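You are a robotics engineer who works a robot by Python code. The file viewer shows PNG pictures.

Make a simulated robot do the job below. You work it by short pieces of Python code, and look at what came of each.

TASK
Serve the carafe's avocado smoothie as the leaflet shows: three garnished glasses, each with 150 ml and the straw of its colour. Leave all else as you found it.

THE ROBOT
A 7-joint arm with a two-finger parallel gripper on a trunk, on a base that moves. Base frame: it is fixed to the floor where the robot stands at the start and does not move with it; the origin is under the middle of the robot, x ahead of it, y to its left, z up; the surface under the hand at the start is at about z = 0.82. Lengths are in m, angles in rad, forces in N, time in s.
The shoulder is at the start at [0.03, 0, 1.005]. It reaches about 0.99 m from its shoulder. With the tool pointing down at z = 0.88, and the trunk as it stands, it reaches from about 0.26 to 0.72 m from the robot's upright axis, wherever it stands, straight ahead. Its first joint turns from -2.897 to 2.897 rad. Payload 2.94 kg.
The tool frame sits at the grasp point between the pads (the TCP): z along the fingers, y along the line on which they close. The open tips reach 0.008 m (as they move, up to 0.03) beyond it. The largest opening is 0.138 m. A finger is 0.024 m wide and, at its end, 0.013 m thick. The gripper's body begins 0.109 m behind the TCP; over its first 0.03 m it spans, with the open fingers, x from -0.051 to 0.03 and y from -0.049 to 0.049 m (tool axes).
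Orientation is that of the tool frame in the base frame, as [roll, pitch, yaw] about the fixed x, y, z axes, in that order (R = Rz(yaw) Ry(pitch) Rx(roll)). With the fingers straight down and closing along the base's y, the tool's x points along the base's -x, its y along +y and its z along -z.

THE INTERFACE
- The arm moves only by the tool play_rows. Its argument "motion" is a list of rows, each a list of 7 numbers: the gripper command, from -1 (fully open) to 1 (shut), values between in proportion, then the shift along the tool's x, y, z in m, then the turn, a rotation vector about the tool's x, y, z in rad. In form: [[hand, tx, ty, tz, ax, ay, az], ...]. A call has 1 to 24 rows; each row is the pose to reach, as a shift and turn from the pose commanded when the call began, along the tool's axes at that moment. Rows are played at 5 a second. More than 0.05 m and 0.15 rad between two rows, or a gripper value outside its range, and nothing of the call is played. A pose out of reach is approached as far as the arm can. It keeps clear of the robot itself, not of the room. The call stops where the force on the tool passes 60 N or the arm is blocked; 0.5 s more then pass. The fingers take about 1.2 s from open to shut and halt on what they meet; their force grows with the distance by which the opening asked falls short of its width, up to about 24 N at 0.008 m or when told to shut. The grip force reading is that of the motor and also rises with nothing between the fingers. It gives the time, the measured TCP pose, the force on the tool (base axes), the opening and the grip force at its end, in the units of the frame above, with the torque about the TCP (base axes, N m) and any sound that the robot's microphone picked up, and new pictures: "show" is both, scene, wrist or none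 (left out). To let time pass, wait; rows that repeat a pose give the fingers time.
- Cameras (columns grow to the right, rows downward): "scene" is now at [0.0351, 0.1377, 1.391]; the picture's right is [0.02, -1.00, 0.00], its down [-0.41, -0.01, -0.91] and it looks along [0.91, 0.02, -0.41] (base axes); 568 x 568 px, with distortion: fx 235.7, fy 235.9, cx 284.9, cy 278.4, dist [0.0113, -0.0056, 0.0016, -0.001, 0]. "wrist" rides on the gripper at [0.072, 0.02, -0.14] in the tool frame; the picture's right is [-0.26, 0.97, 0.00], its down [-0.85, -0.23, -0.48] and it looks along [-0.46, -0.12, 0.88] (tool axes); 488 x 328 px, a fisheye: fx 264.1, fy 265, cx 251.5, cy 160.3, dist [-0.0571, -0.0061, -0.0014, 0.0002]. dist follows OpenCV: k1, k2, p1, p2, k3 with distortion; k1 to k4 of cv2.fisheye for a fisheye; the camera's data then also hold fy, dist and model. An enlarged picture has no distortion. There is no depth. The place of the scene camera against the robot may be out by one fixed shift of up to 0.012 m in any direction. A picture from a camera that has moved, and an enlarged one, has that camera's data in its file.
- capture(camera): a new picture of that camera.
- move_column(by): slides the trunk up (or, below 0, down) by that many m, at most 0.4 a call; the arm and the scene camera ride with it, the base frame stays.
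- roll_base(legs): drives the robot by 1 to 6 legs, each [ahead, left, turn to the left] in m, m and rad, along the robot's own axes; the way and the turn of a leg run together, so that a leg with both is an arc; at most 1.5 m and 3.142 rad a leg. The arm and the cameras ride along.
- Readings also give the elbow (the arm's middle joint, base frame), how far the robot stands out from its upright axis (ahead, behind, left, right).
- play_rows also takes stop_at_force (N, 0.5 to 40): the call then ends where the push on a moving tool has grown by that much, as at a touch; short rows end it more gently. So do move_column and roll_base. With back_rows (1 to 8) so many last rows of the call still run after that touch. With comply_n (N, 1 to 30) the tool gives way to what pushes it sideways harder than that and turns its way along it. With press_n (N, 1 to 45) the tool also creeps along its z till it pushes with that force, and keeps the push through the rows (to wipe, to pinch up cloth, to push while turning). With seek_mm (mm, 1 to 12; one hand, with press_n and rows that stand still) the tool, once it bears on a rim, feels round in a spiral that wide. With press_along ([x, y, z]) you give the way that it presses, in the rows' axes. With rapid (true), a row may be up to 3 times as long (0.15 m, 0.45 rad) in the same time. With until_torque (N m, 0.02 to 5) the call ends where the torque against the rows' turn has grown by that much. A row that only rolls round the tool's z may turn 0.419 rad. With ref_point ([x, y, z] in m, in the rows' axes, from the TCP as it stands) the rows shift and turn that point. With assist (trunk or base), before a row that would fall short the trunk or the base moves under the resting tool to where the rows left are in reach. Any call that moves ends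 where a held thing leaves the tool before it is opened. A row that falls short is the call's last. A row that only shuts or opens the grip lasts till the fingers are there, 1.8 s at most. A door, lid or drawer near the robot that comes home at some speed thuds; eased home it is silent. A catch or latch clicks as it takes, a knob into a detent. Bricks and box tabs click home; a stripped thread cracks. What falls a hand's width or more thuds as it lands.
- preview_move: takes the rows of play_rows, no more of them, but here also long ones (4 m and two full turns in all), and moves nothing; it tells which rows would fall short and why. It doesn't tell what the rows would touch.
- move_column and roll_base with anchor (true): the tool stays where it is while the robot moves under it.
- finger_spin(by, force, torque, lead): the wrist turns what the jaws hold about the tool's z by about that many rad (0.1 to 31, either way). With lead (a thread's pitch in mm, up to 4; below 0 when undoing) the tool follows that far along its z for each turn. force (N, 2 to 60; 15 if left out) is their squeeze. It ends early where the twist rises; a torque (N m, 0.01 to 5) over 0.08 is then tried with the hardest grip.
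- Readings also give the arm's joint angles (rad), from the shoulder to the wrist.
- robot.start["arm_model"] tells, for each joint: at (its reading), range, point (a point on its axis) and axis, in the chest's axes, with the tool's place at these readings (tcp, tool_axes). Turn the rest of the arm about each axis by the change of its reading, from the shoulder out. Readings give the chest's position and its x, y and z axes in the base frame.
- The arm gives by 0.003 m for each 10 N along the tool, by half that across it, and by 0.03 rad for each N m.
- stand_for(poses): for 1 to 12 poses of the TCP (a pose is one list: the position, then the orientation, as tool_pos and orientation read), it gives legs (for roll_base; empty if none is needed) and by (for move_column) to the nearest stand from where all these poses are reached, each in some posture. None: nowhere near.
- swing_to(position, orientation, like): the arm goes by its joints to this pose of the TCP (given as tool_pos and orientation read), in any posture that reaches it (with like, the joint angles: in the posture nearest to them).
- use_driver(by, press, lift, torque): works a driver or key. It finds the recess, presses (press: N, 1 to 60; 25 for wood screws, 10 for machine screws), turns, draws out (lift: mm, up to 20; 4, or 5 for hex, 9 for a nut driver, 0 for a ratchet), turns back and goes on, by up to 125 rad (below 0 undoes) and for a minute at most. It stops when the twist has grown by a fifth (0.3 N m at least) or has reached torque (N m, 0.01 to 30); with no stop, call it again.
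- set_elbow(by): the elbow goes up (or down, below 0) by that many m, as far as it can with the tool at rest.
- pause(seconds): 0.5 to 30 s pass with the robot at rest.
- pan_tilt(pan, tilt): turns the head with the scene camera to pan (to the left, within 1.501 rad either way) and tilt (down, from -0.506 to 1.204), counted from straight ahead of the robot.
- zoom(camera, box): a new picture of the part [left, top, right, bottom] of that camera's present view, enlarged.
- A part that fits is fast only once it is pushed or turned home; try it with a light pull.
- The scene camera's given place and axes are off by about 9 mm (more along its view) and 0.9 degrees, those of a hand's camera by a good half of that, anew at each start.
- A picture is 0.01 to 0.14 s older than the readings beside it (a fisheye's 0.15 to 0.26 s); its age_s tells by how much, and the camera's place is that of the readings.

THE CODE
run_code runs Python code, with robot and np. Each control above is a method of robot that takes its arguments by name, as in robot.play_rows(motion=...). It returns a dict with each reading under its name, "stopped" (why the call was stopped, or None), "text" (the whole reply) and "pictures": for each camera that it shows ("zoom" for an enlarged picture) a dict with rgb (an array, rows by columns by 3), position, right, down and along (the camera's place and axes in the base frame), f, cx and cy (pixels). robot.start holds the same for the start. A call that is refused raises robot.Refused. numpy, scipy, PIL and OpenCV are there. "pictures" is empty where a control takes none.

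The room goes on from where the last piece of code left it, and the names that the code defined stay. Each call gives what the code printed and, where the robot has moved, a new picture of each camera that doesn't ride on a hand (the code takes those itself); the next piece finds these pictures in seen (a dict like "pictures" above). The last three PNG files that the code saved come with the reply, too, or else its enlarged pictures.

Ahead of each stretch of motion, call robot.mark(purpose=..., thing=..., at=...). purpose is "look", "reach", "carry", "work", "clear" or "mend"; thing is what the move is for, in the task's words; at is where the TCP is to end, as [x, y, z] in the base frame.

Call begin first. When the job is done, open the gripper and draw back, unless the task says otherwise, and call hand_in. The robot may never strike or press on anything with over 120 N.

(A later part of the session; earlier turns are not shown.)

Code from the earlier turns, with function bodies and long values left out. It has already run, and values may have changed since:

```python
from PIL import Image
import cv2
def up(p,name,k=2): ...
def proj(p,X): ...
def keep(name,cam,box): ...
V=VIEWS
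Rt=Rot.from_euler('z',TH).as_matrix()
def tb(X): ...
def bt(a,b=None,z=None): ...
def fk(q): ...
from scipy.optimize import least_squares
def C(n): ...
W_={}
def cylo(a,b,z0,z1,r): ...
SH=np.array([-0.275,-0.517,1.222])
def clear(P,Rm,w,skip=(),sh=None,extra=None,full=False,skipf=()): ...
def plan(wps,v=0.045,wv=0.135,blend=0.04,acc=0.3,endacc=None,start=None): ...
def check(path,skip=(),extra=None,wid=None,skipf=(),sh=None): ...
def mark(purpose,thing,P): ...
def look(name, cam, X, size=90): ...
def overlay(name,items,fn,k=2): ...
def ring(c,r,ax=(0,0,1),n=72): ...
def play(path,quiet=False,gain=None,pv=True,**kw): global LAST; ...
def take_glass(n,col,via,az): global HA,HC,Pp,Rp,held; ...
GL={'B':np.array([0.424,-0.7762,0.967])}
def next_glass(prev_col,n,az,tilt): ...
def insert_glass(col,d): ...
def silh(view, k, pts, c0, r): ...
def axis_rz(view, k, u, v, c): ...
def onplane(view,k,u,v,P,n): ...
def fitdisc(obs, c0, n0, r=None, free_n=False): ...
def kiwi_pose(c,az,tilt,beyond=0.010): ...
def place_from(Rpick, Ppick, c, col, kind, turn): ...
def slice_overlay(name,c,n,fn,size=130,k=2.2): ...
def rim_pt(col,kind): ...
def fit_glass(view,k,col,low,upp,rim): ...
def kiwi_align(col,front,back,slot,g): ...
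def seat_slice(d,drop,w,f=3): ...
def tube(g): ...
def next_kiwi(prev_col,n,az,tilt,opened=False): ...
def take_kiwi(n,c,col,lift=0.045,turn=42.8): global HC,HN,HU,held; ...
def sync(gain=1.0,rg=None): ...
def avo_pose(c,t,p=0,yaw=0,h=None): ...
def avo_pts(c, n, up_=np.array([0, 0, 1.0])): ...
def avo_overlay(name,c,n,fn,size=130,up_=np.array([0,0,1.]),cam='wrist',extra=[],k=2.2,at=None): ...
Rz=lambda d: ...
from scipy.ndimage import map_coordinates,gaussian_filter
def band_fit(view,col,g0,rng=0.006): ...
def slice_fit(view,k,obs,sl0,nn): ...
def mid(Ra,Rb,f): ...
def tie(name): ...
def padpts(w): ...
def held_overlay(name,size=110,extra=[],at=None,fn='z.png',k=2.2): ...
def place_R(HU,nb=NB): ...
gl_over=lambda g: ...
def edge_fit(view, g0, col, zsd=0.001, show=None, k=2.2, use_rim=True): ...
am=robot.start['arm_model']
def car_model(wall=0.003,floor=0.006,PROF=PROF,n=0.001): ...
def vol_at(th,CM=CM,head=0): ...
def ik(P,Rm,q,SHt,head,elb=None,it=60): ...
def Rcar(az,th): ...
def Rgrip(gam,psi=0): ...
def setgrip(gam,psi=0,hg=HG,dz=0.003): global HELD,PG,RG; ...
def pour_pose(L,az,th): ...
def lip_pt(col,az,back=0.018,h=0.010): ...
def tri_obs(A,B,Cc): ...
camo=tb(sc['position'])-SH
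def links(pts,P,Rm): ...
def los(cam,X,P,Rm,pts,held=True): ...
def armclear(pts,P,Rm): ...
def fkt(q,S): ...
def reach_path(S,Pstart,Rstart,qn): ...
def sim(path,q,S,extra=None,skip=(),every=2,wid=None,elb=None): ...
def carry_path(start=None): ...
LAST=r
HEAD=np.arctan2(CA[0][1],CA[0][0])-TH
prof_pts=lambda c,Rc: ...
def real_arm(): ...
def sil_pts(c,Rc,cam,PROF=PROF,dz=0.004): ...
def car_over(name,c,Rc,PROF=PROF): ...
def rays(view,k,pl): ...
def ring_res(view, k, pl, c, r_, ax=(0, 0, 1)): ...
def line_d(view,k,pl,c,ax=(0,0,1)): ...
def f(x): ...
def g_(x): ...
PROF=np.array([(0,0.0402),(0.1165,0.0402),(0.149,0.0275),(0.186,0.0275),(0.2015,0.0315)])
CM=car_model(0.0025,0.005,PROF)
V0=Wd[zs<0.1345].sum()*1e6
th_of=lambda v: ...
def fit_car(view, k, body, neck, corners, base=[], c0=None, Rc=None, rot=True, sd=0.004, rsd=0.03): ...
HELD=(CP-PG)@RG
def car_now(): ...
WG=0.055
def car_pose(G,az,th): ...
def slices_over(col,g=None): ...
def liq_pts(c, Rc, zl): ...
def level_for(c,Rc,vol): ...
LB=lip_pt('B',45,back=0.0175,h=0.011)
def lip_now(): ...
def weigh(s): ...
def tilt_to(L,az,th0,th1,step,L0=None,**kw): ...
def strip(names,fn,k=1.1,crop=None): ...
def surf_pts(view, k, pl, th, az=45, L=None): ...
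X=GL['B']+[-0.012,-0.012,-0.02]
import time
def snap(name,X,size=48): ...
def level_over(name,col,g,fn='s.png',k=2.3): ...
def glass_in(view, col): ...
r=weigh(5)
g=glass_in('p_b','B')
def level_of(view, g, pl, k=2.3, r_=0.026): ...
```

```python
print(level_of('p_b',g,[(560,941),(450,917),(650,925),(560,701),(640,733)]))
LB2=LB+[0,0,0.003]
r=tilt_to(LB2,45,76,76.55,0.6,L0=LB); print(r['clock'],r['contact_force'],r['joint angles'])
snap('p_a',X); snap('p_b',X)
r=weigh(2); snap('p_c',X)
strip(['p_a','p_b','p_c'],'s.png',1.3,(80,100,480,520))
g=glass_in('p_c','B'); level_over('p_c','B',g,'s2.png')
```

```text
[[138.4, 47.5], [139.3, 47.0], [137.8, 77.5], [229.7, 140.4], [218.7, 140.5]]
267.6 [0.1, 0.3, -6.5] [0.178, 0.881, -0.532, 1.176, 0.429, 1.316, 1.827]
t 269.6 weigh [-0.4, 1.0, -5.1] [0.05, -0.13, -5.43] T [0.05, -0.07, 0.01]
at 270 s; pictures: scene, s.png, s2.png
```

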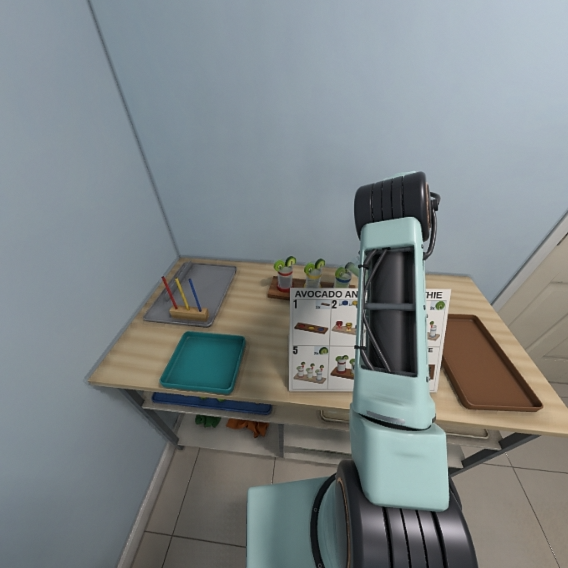

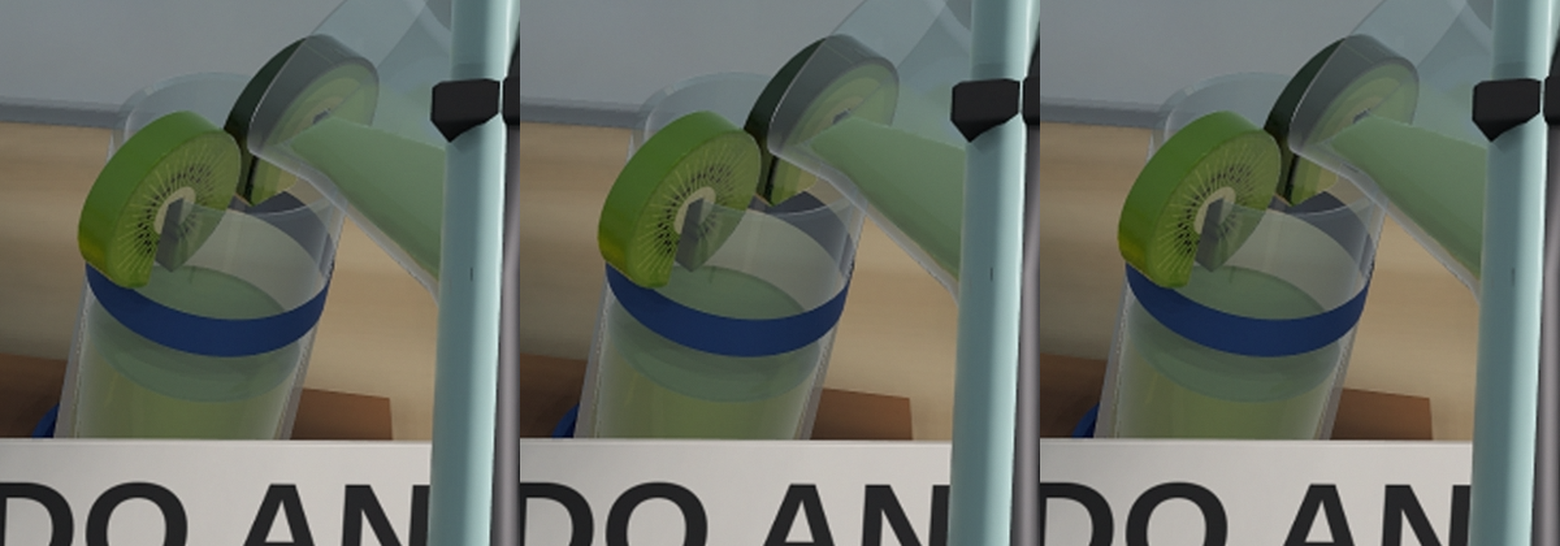

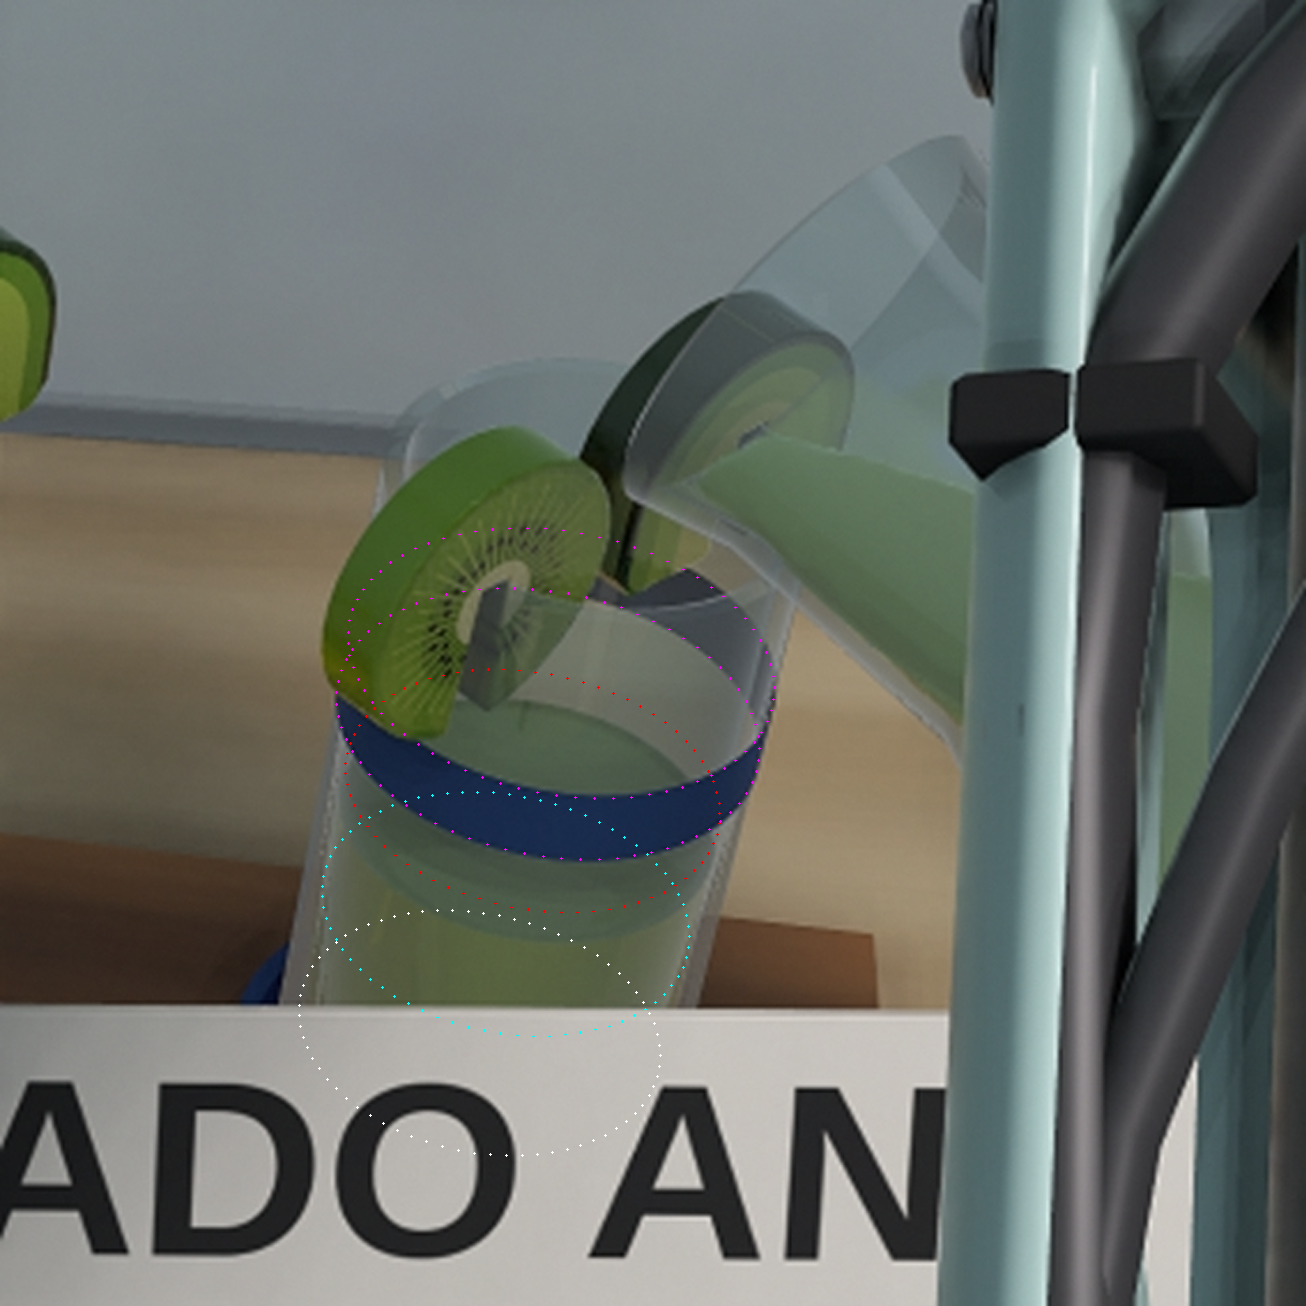

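```python
r=play([pour_pose(LB+[0,0,0.0015],45,74.8)+(WG,),pour_pose(LB,45,76.55)+(WG,)],gain=0,quiet=True); print(r['clock'],r['contact_force'],r['joint angles'])
snap('p_a',X); snap('p_b',X)
r=weigh(2); snap('p_c',X)
strip(['p_a','p_b','p_c'],'s.png',1.3,(80,100,480,520))
g=glass_in('p_c','B'); level_over('p_c','B',g,'s2.png')
```

```text
270.4 [-0.4, 0.0, -5.7] [0.176, 0.888, -0.532, 1.171, 0.428, 1.316, 1.829]
t 272.4 weigh [-1.3, -1.0, -4.8] [-0.04, 0.06, -5.39] T [0.05, -0.03, 0.01]
at 272 s; pictures: scene, s.png, s2.png
```

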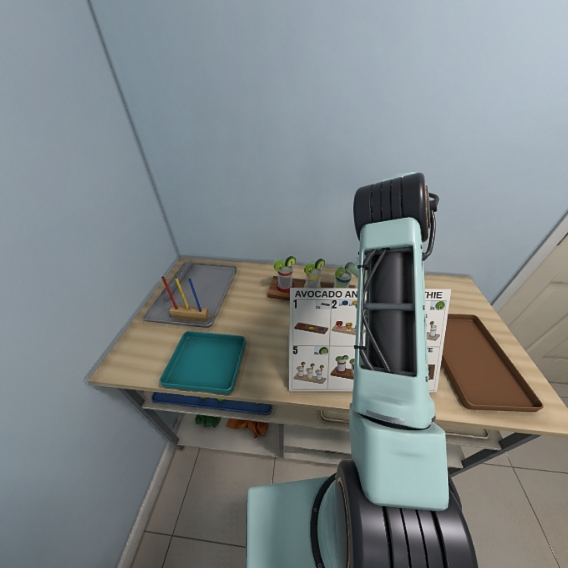

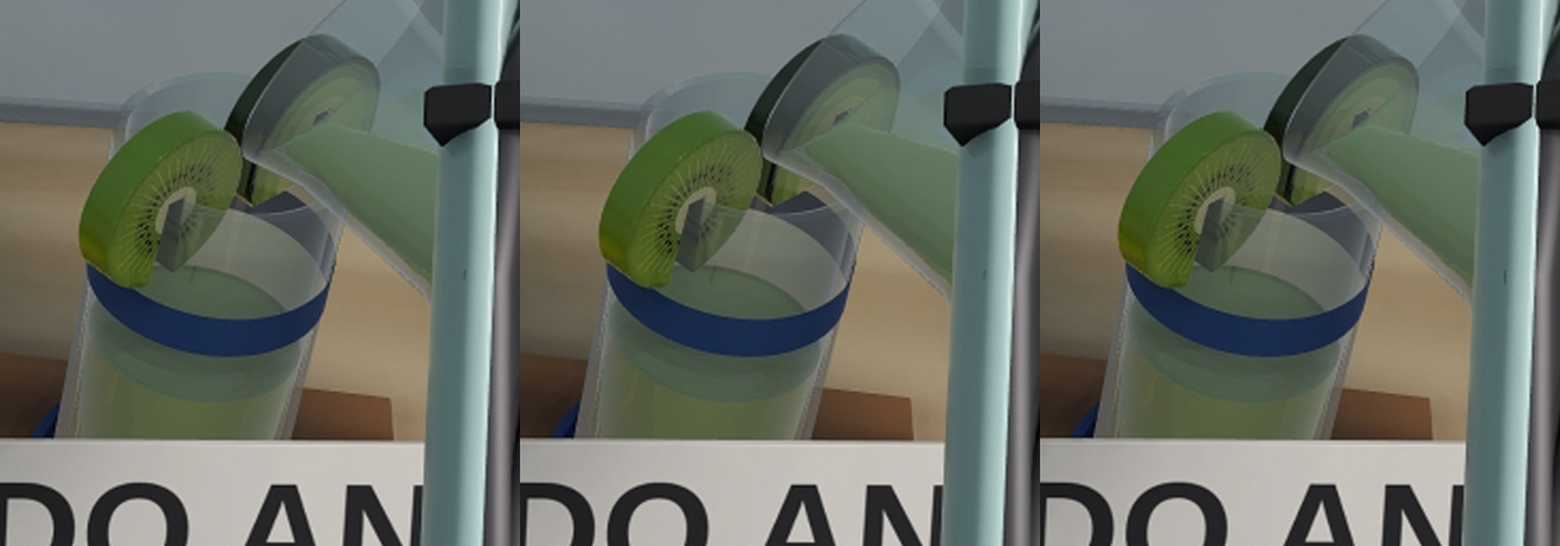

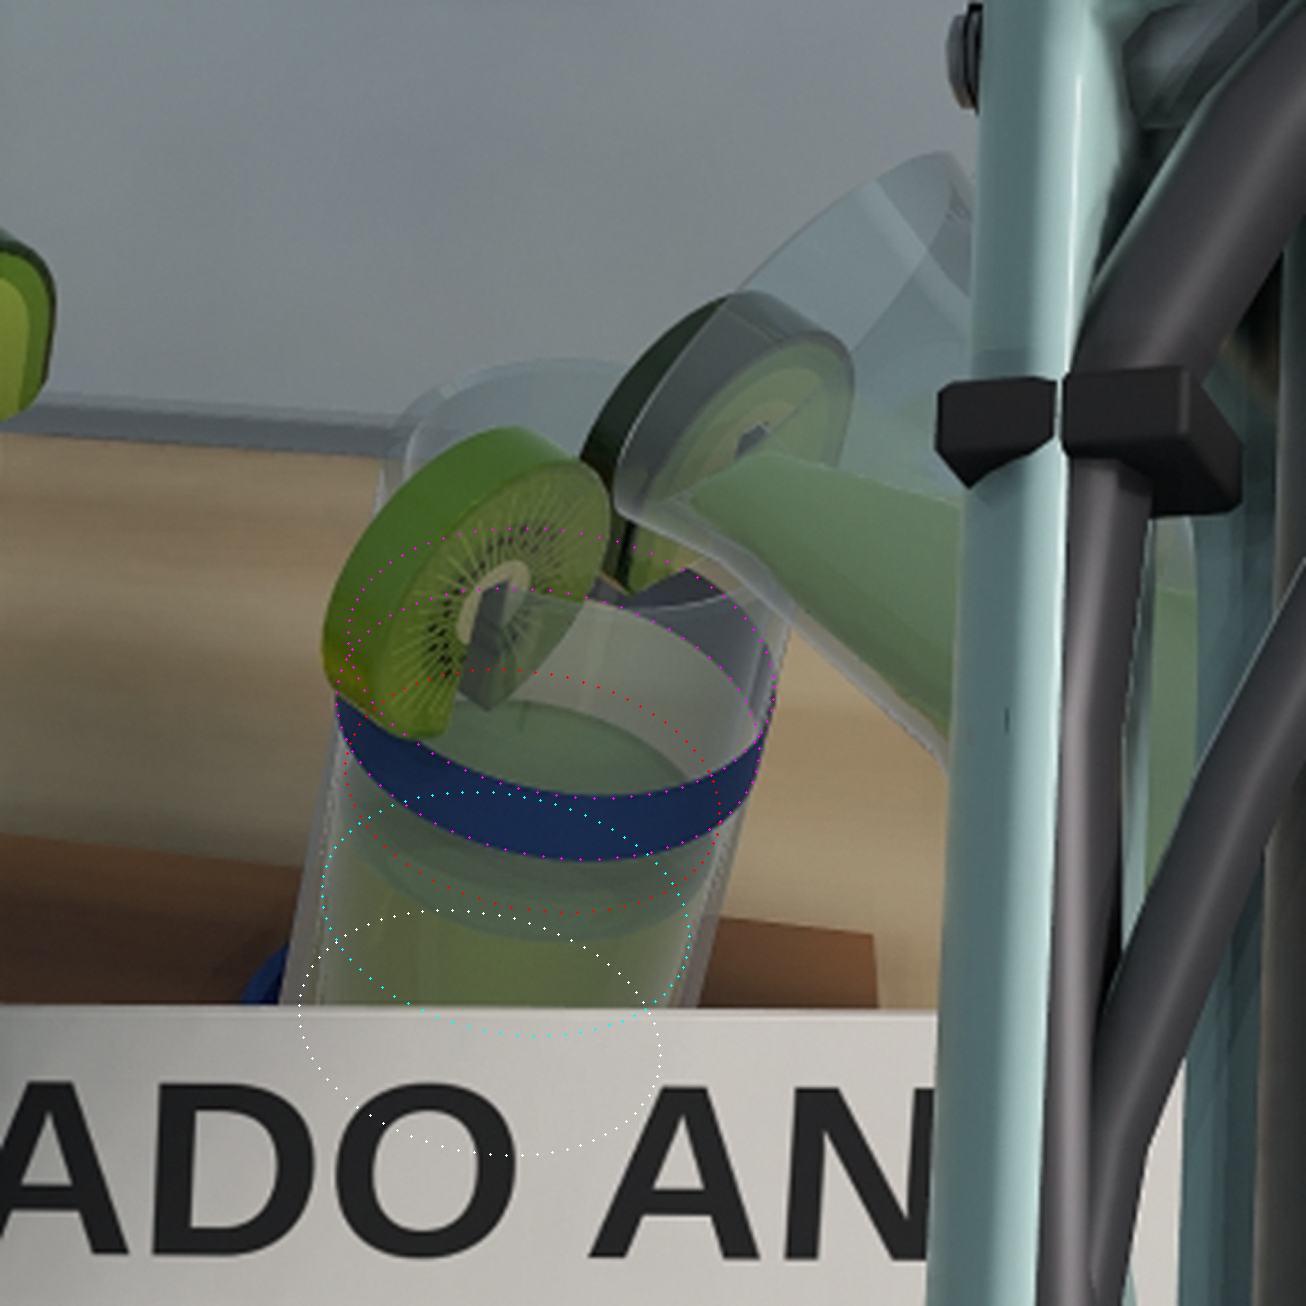

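```python
ths=[75.2,73.5,71.8,70.5,70.5,71.8,73.2,74.6,75.7,76.5]
r=play([pour_pose(LB+[0,0,0.001],45,t)+(WG,) for t in ths[:-1]]+[pour_pose(LB,45,ths[-1])+(WG,)],gain=0,quiet=True); print(r['clock'],r['contact_force'],r['joint angles'])
snap('p_a',X); snap('p_b',X)
r=weigh(2); snap('p_c',X)
strip(['p_a','p_b','p_c'],'s.png',1.3,(80,100,480,520))
g=glass_in('p_c','B'); level_over('p_c','B',g,'s2.png')
```

```text
274.6 [0.9, 0.8, -6.5] [0.178, 0.888, -0.531, 1.173, 0.429, 1.312, 1.829]
t 277.4 weigh [0.1, 0.2, -5.0] [-0.12, 0.02, -5.37] T [0.02, -0.06, -0.02]
at 277 s; pictures: scene, s.png, s2.png
```

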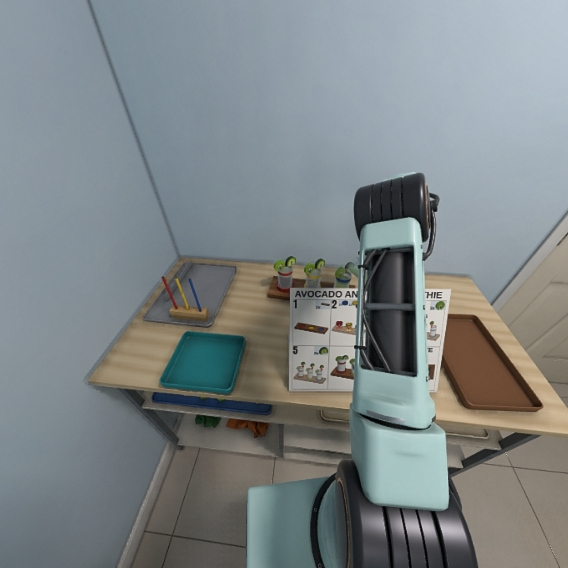

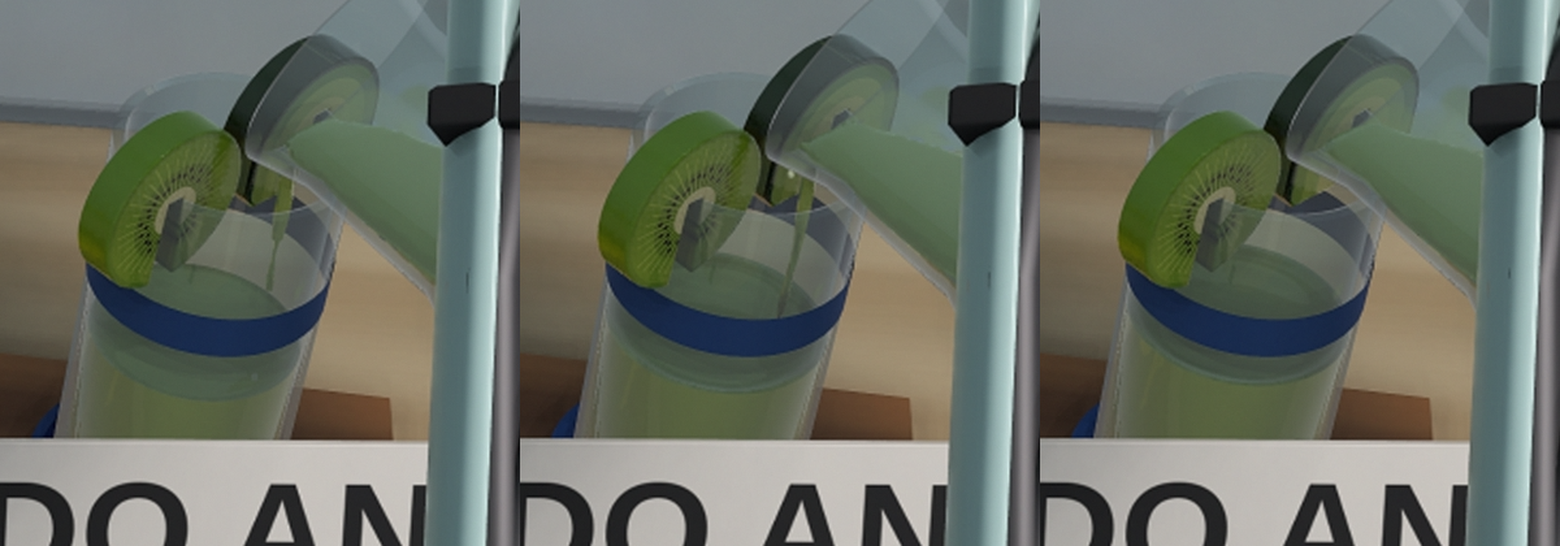

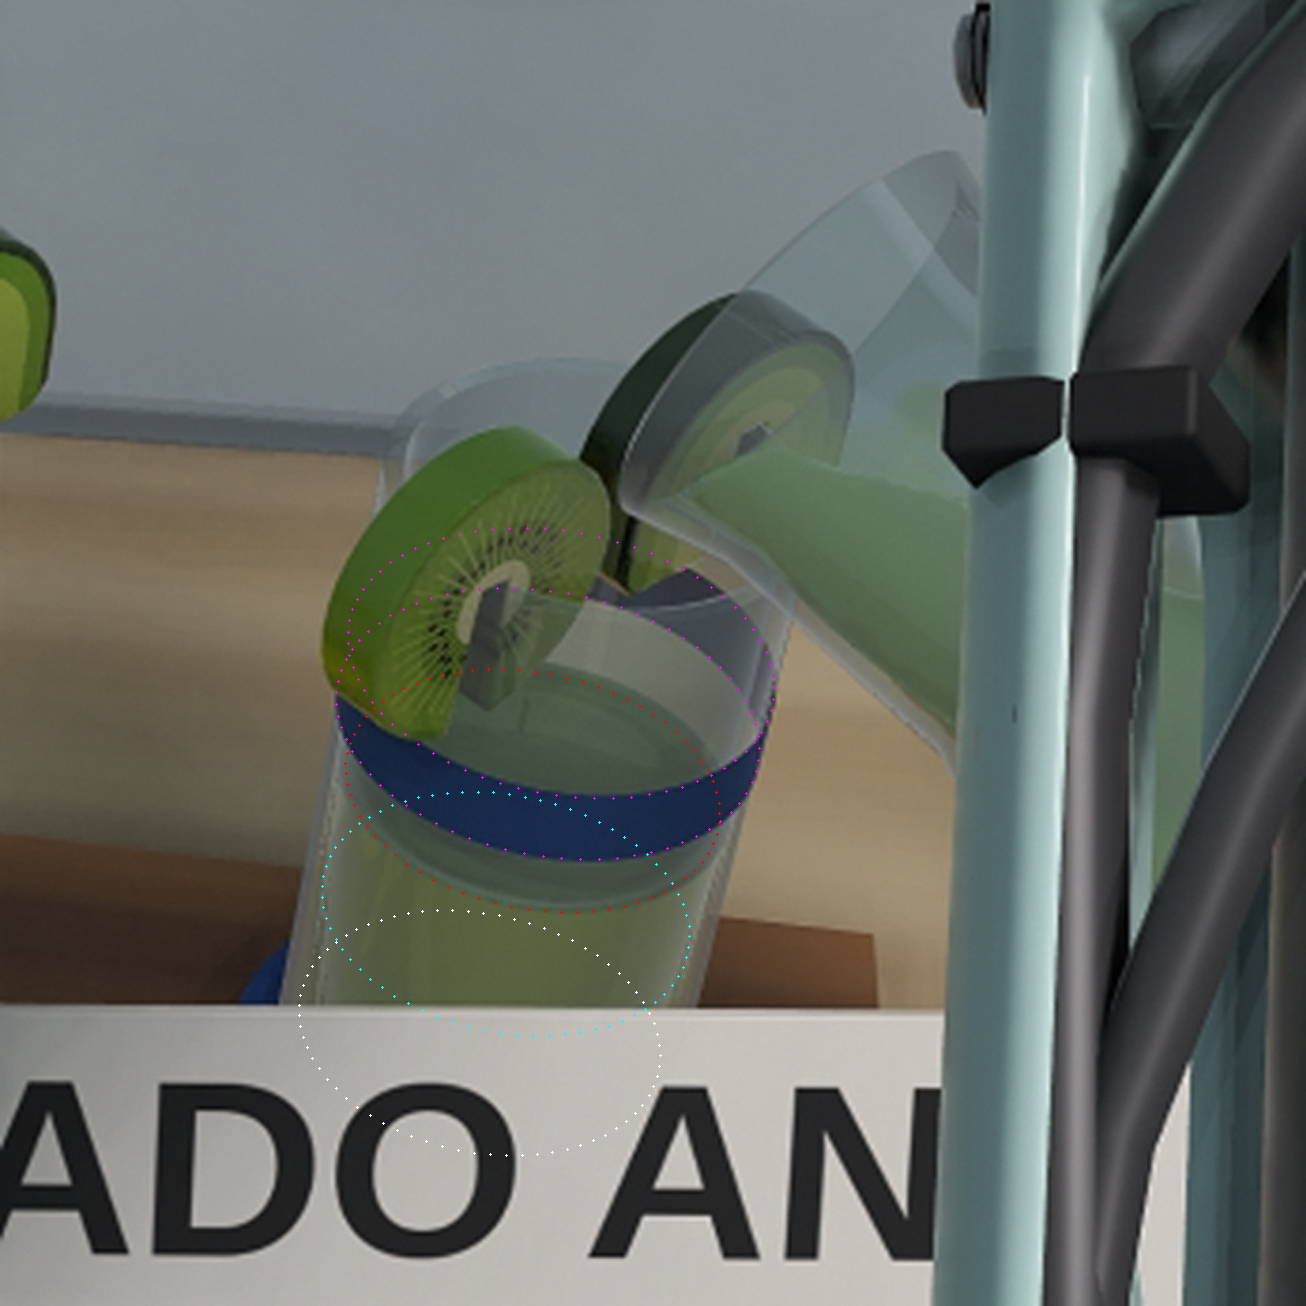

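```python
print(level_of('p_c',g,[(560,910),(450,885),(650,895),(570,667),(640,695)]))
for th,v in ((67.7,2),(73.3,90),(75.8,140),(76.3,152)):
    print(th,v,'left',V0-v,'model',round(vol_at(th,CM)[0],1),[round(vol_at(th,CM,head=h)[0],1) for h in(0.005,0.007,0.009)])
for th in (80,81,82,83,84,85,88,89,90,91,92,93,94): print(th,[round(vol_at(th,CM,head=h)[0],1) for h in(0,0.005,0.007,0.009)])
QD=np.array([[0.436,0.764,-0.298,1.449,0.81,1.072,1.401],[0.332,0.82,-0.394,1.395,0.654,1.084,1.553],[0.243,0.841,-0.471,1.3,0.532,1.185,1.702],[0.178,0.888,-0.531,1.173,0.429,1.312,1.829],[1.045,1.346,0.005,1.018,2.135,0.733,0.658],[1.126,1.122,-0.023,1.442,2.196,0.908,0.492],[-0.501,0.801,-0.941,1.426,0.023,0.667,0.949],[0.079,0.805,-0.396,1.265,-0.101,0.723,0.824],[0.466,0.967,-0.18,0.834,-0.007,1.072,0.517],[-0.086,1.176,0.501,0.916,-0.227,0.951,-0.956],[0.117,1.438,0.829,0.606,-0.182,0.728,-1.33],[-0.002,1.293,0.579,0.668,-0.108,0.967,-1.154],[-0.503,0.995,-0.894,1.457,0.077,0.51,1.059]])
def nulld(q):
    f,Rf,pts,axs=fk(q); J=np.r_[np.cross(axs,f-pts).T,axs.T]; n=np.linalg.svd(J)[2][-1]; return n*np.sign(n[2])
Ns=np.array([nulld(q) for q in QD]); c0=np.array(am['at'])
print((Ns*(QD-c0)).sum(1).round(2))
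s=least_squares(lambda x:np.r_[(Ns*np.exp(x[:7])*(QD-c0-x[7:])).sum(1)/np.exp(x[:7].mean())/0.02,x[:7]/0.7,x[7:]/0.3],np.zeros(14)); WQ=np.exp(s.x[:7]-s.x[:7].mean()); CQ=c0+s.x[7:]; print(WQ.round(2),CQ.round(2),s.fun[:13].round(1))
def ik_opt(P,Rm,q,S=None):
    S=SH if S is None else S
    for _ in range(25):
        q,er,pts=ik(P,Rm,q,S,HEAD,elb=q[2],it=6); n=nulld(q); q=q-n*np.clip((n*WQ*(q-CQ)).sum()/(n*WQ*n).sum(),-0.2,0.2)*0.7
    return ik(P,Rm,q,S,HEAD,elb=q[2],it=8)
q=np.array(LAST['joint angles'])
for col,az,th in (('B',45,76.5),('Y',29,76),('Y',29,83),('Y',34,83),('R',30,83),('R',30,91),('R',38,91)):
    P,Rm=pour_pose(lip_pt(col,az),az,th); q,er,pts=ik_opt(P,Rm,q)
    cam=SH+camo; A,rr=links(pts,P,Rm); Xl=GL[col]+[-0.026,0,-0.053]; d=(Xl-cam)/np.linalg.norm(Xl-cam); i=np.argmin(np.linalg.norm(np.cross(A-cam,d),axis=1)-rr)
    print(col,az,th,q.round(2),pts[3].round(3),los(cam,Xl,P,Rm,pts),'side',np.sign(np.cross(d,A[i]-cam)[2]),armclear(pts,P,Rm))
```

```text
[[150.8, 59.6], [151.0, 60.7], [151.2, 87.3], [242.6, 154.3], [233.4, 153.9]]
67.7 2 left 560.6234156922606 model 500.7 [np.float64(543.1), np.float64(559.3), np.float64(574.8)]
73.3 90 left 472.62341569226055 model 395.8 [np.float64(452.5), np.float64(475.2), np.float64(496.1)]
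75.8 140 left 422.62341569226055 model 337.6 [np.float64(396.6), np.float64(420.7), np.float64(444.7)]
76.3 152 left 410.62341569226055 model 326.7 [np.float64(386.0), np.float64(410.3), np.float64(434.5)]
80 [np.float64(248.1), np.float64(307.3), np.float64(332.0), np.float64(357.1)]
81 [np.float64(227.5), np.float64(286.3), np.float64(311.0), np.float64(336.0)]
82 [np.float64(207.3), np.float64(265.4), np.float64(289.9), np.float64(315.0)]
83 [np.float64(187.2), np.float64(244.6), np.float64(269.0), np.float64(293.9)]
84 [np.float64(167.6), np.float64(224.1), np.float64(248.2), np.float64(273.0)]
85 [np.float64(148.4), np.float64(203.9), np.float64(227.7), np.float64(252.2)]
88 [np.float64(94.7), np.float64(145.6), np.float64(168.2), np.float64(191.6)]
89 [np.float64(78.2), np.float64(127.3), np.float64(149.3), np.float64(172.2)]
90 [np.float64(62.0), np.float64(108.5), np.float64(129.8), np.float64(152.2)]
91 [np.float64(53.2), np.float64(99.0), np.float64(120.0), np.float64(142.1)]
92 [np.float64(44.3), np.float64(88.9), np.float64(109.5), np.float64(131.2)]
93 [np.float64(36.3), np.float64(79.3), np.float64(99.4), np.float64(120.8)]
94 [np.float64(29.1), np.float64(70.4), np.float64(89.9), np.float64(110.8)]
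[ 0.09  0.07  0.04 -0.   -0.38  0.03 -0.24  0.19  0.21  0.34  0.51  0.36
 -0.05]
[0.28 1.95 0.33 5.13 0.43 3.39 0.75] [ 0.04  0.67 -0.22  1.66 -0.19  1.05  0.29] [ 0.2  1.3 -0.1 -2.  -0.7  0.6 -1.7  2.3  0.5 -2.2  1.6 -0.3  0.7]
B 45 76.5 [ 0.2   0.88 -0.5   1.18  0.4   1.31  1.84] [ 0.05  -0.745  1.361] [0.012, 0.075, 0.047] side -1.0 (0.111, 'leaf')
Y 29 76 [-0.15  0.81 -0.65  1.39  0.56  1.23  2.21] [ 0.024 -0.655  1.382] [-0.011, 0.024, 0.025] side -1.0 (0.106, 'leaf')
Y 29 83 [-0.1   0.86 -0.59  1.22  0.44  1.39  2.33] [ 0.037 -0.662  1.367] [-0.007, 0.022, 0.026] side -1.0 (0.131, 'leaf')
Y 34 83 [-0.07  0.87 -0.57  1.18  0.41  1.4   2.25] [ 0.042 -0.668  1.363] [-0.003, 0.033, 0.034] side -1.0 (0.136, 'leaf')
R 30 83 [-0.24  0.89 -0.54  1.14  0.45  1.42  2.51] [ 0.03  -0.619  1.359] [-0.003, 0.006, 0.015] side -1.0 (0.144, 'leaf')
R 30 91 [-0.16  1.   -0.44  0.86  0.34  1.66  2.63] [ 0.058 -0.632  1.324] [0.006, 0.012, 0.017] side -1.0 (0.16, 'KY')
R 38 91 [-0.14  1.02 -0.43  0.81  0.29  1.68  2.5 ] [ 0.063 -0.636  1.315] [0.009, 0.026, 0.029] side -1.0 (0.158, 'KY')
at 277 s; pictures: none, as the robot has not moved
```

```python
def auto_level(view,g,lo=105,hi=176,arc=(-0.9,0.5),dbg=False):
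    p=C(view); im=np.asarray(p['rgb']).astype(float); f=gaussian_filter((im[...,1]-im[...,2])/(im.sum(2)+30),1.0)
    cam=tb(p['position']); a0=np.arctan2(cam[1]-g[1],cam[0]-g[0]); t=a0+np.linspace(arc[0],arc[1],40); u=np.c_[np.cos(t),np.sin(t),0*t]*0.026
    vs=np.arange(lo-6,hi+6,0.5); Z_=g[2]-0.1235+vs*1e-6/(np.pi*0.026**2)
    Xs=(np.r_[g[:2],0]+u)[None]+Z_[:,None,None]*np.array([0,0,1.]); uv=proj(p,(Rt@Xs.reshape(-1,3).T).T+bt(np.zeros(3)))
    val=map_coordinates(f,[uv[:,1],uv[:,0]],order=1,mode='nearest').reshape(len(vs),-1)
    d=np.clip(val[:-8]-val[8:],-0.02,0.06).mean(1); vm=vs[4:-4]; m=(vm>=lo)&(vm<=hi); i=np.argmax(np.where(m,d,-1))
    w=np.maximum(d-0.6*d[i],0)*(np.abs(vm-vm[i])<5)
    return round(float((w*vm).sum()/max(w.sum(),1e-9)),1),round(float(d[i]),3)
t0=time.time(); print([auto_level(n,g) for n in('p_a','p_b','p_c')],time.time()-t0)
for col in 'BYR': W_['G'+col]=cylo(GL[col][0],GL[col][1],0.84,0.967,0.029)
AZ={'B':45,'Y':31,'R':34}
LY=lip_pt('Y',31,back=0.0175,h=0.011)
wps=[pour_pose(LB+[0,0,0.008],45,69)+(WG,),pour_pose(LB+[0.002,0.002,0.06],43,67)+(WG,),pour_pose(LY+[0,0,0.06],31,67)+(WG,),pour_pose(LY+[0,0,0.003],31,70)+(WG,)]
path=plan(wps,v=0.016,wv=0.035,blend=0.03,acc=0.2,endacc=0.12)
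check(path,extra=HELD,wid=0.078); check(path[8:-6],extra=HELD,wid=0.078); sim(path,np.array(LAST['joint angles']),SH,every=0,elb=-0.6)
for th in (70,76,84): print(clear(*pour_pose(LY,31,th),0.078,extra=HELD,full=True))
```

```text
[(169.8, 0.06), (169.9, 0.06), (169.8, 0.06)] 0.0810847282409668
23 rows; reach 0.6281 clear [(0.011, 'KY', 'held', 22), (0.0114, 'GB', 'held', 0), (0.0121, 'AB', 'held', 0), (0.0129, 'GY', 'held', 22), (0.0133, 'KB', 'held', 0)]
9 rows; reach 0.605 clear [(0.029, 'KB', 'held', 8), (0.0433, 'KY', 'held', 8), (0.0447, 'GB', 'held', 4), (0.046, 'GB', 'finger', 8), (0.0597, 'AB', 'held', 0)]
arm worst (0.089, 'leaf', 22) max dq [0.03 0.03 0.01 0.03 0.03 0.02 0.05]
([(0.0099, 'GY', 'held'), (0.0108, 'KY', 'held'), (0.0129, 'KB', 'held'), (0.0144, 'AY', 'held'), (0.032, 'GB', 'held'), (0.0399, 'GB', 'finger')], 0.5683)
([(0.0104, 'KY', 'held'), (0.011, 'GY', 'held'), (0.0144, 'AY', 'held'), (0.015, 'KB', 'held'), (0.0341, 'GB', 'held'), (0.0435, 'GB', 'finger')], 0.5936)
([(0.0094, 'KY', 'held'), (0.011, 'GY', 'held'), (0.0143, 'AY', 'held'), (0.0191, 'KB', 'held'), (0.0376, 'GB', 'held'), (0.0484, 'GB', 'finger')], 0.6289)
at 277 s; pictures: none, as the robot has not moved
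```

```python
print([auto_level(n,g,hi=162) for n in('p_a','p_b','p_c')])
mark('carry','carafe to the yellow glass',path[-1][0])
r=play(path,gain=0); print(real_arm(),lip_now(),LY)
keep('w_c11','wrist',[110,0,390,280]); tie('w_c11'); c,Rc=car_now(); overlay('w_c11',car_over('w_c11',c,Rc,PROF)+gl_over(GL['Y']),'w.png',2.2)
look('s_p6','scene',GL['Y']+[-0.012,-0.03,-0.012],70); overlay('s_p6',car_over('s_p6',c,Rc,PROF)+gl_over(GL['Y']),'s.png',2.3)
```

```text
[(138.6, 0.039), (144.7, 0.048), (150.7, 0.053)]
t 282.4 tcp [ 0.3144 -0.7415  0.9749] w 0.0782 gf 23.9 F [-1.0, -0.3, -5.5] T [-0.01, -0.05, 0.03] stopped None q [-0.049, 0.738, -0.51, 1.485, 0.538, 1.073, 2.133] elbow [ 0.016 -0.683  1.399] sh z 1.1541
   err [ 0.0018 -0.0011 -0.0013] [-0.0016 -0.0008  0.004 ]
(0.089, 'leaf') (array([ 0.4214, -0.6757,  0.9793]), 69.99) [ 0.4204 -0.6751  0.978 ]
tie [0.0002 0.0002 0.0023] [-0.0008 -0.0029  0.0009]
at 284 s; pictures: scene, w.png, s.png
```

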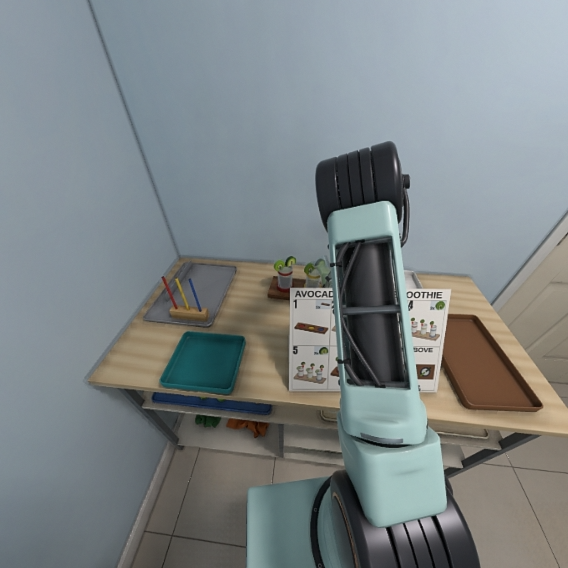

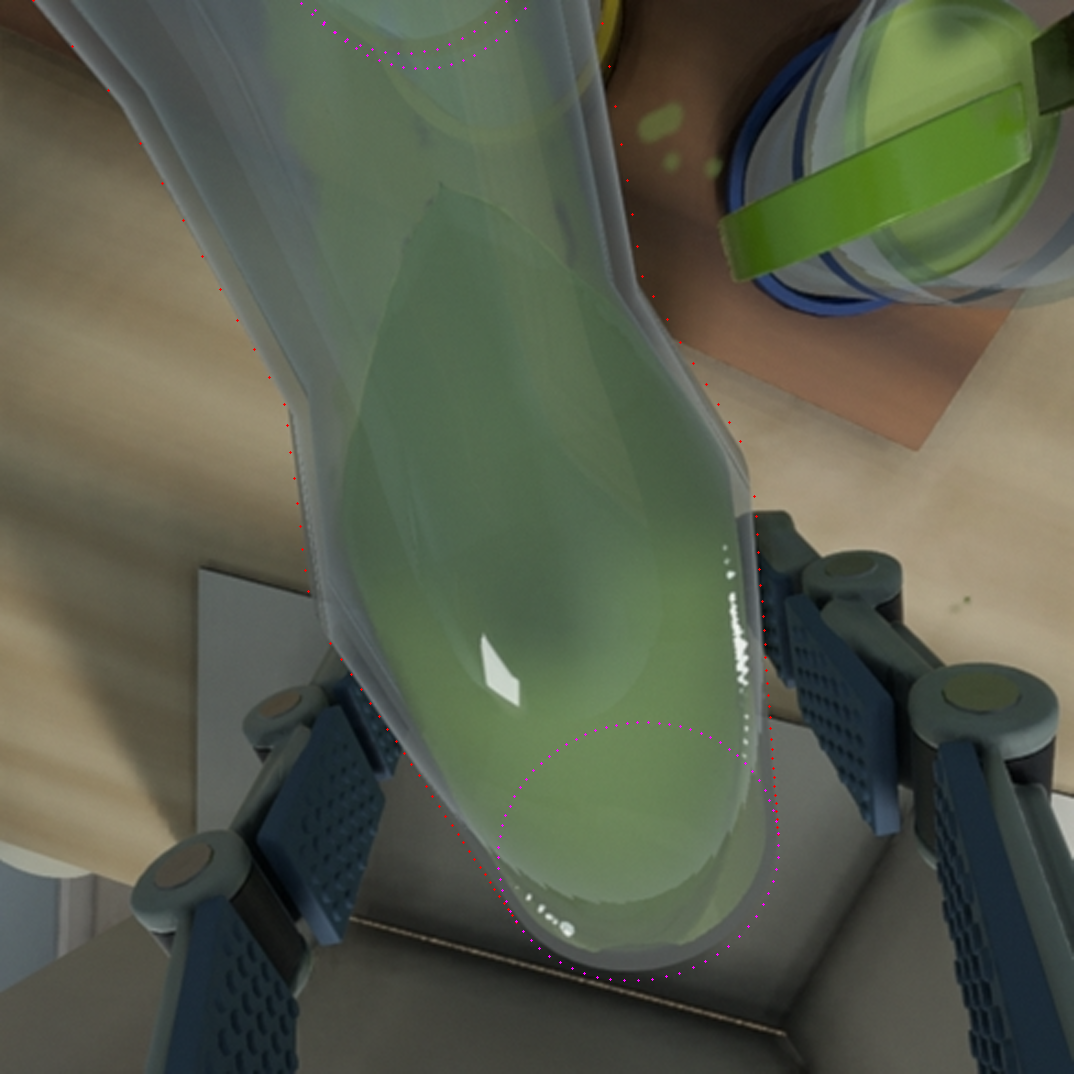

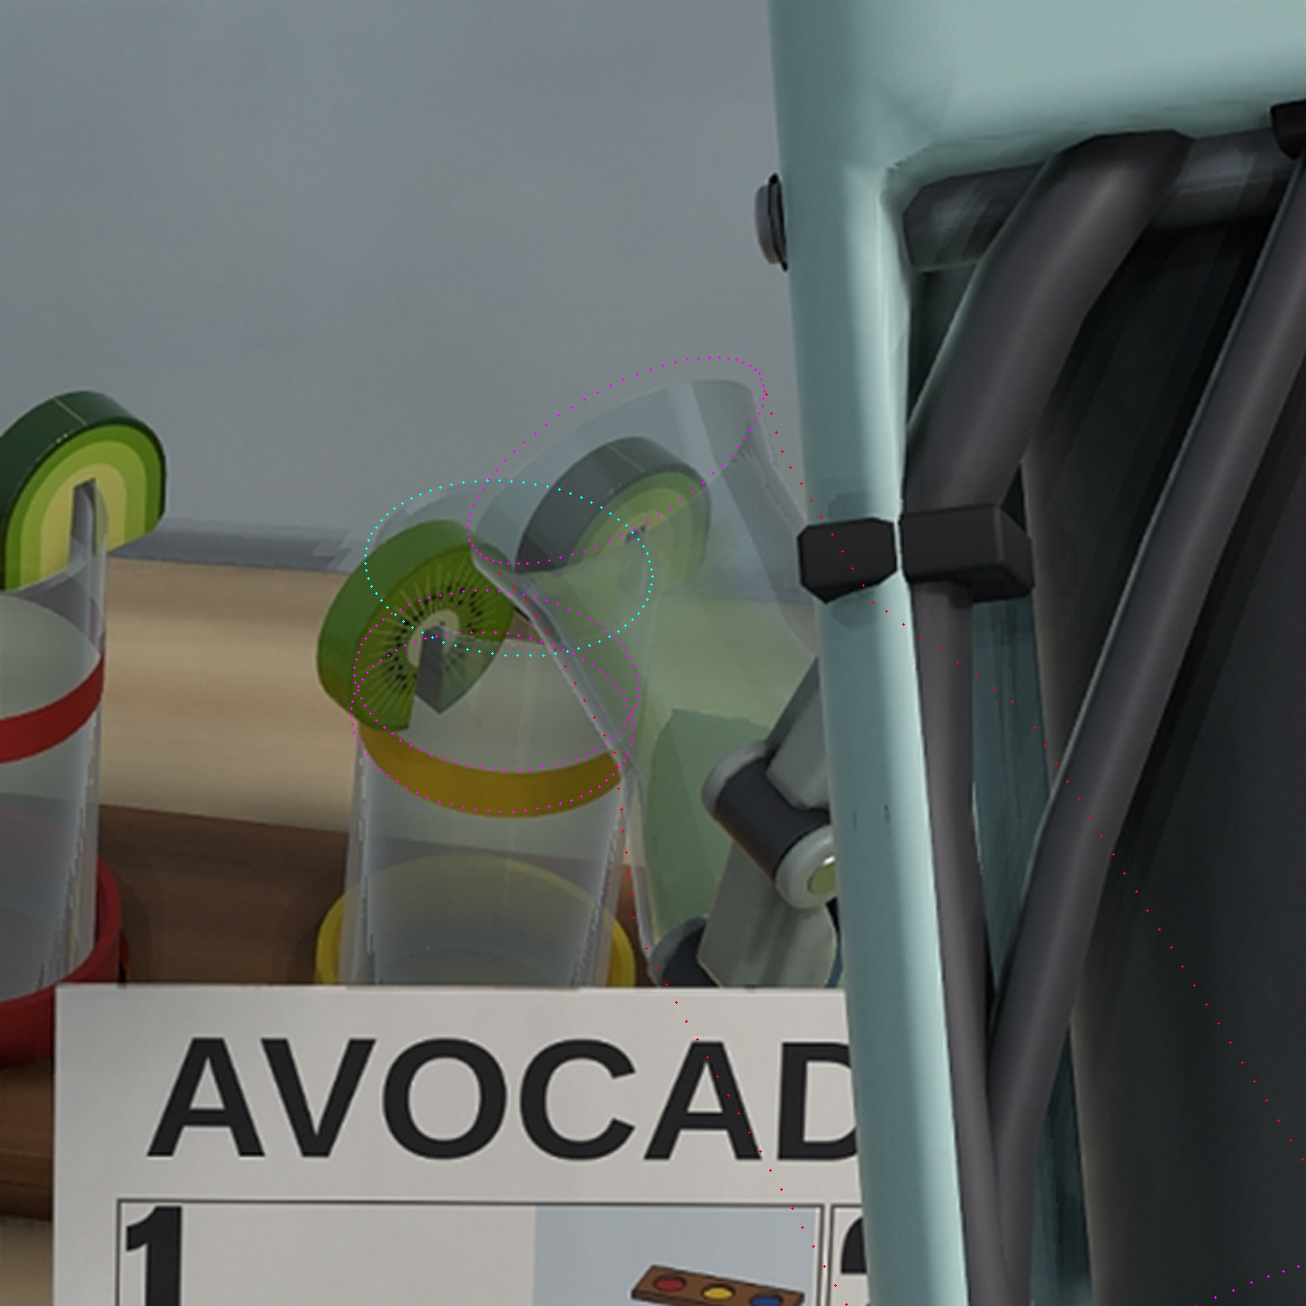

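```python
keep('w_c12','wrist',[110,0,390,280]); tie('w_c12'); c,Rc=car_now(); overlay('w_c12',car_over('w_c12',c,Rc,PROF),'w.png',2.6)
def edges(n): 
    im=np.asarray(V[n]['rgb']).astype(np.float32); g_=cv2.GaussianBlur(im,(0,0),0.7); e=np.sqrt(sum(cv2.Sobel(g_[...,i],cv2.CV_32F,1,0)**2+cv2.Sobel(g_[...,i],cv2.CV_32F,0,1)**2 for i in range(3))); return np.clip(e*4,0,255)
im=np.stack([edges('w_c10'),edges('w_c12'),edges('w_c12')],-1).astype(np.uint8); Image.fromarray(im).resize((1269,1269),Image.LANCZOS).save('w2.png')
keep('w_drop','wrist',[250,0,350,80]); up(V['w_drop'],'w3.png',2)
```

```text
tie [-0.0002  0.0001  0.0022] [-0.0009 -0.0029  0.0009]
at 284 s; pictures: w.png, w2.png, w3.png
```

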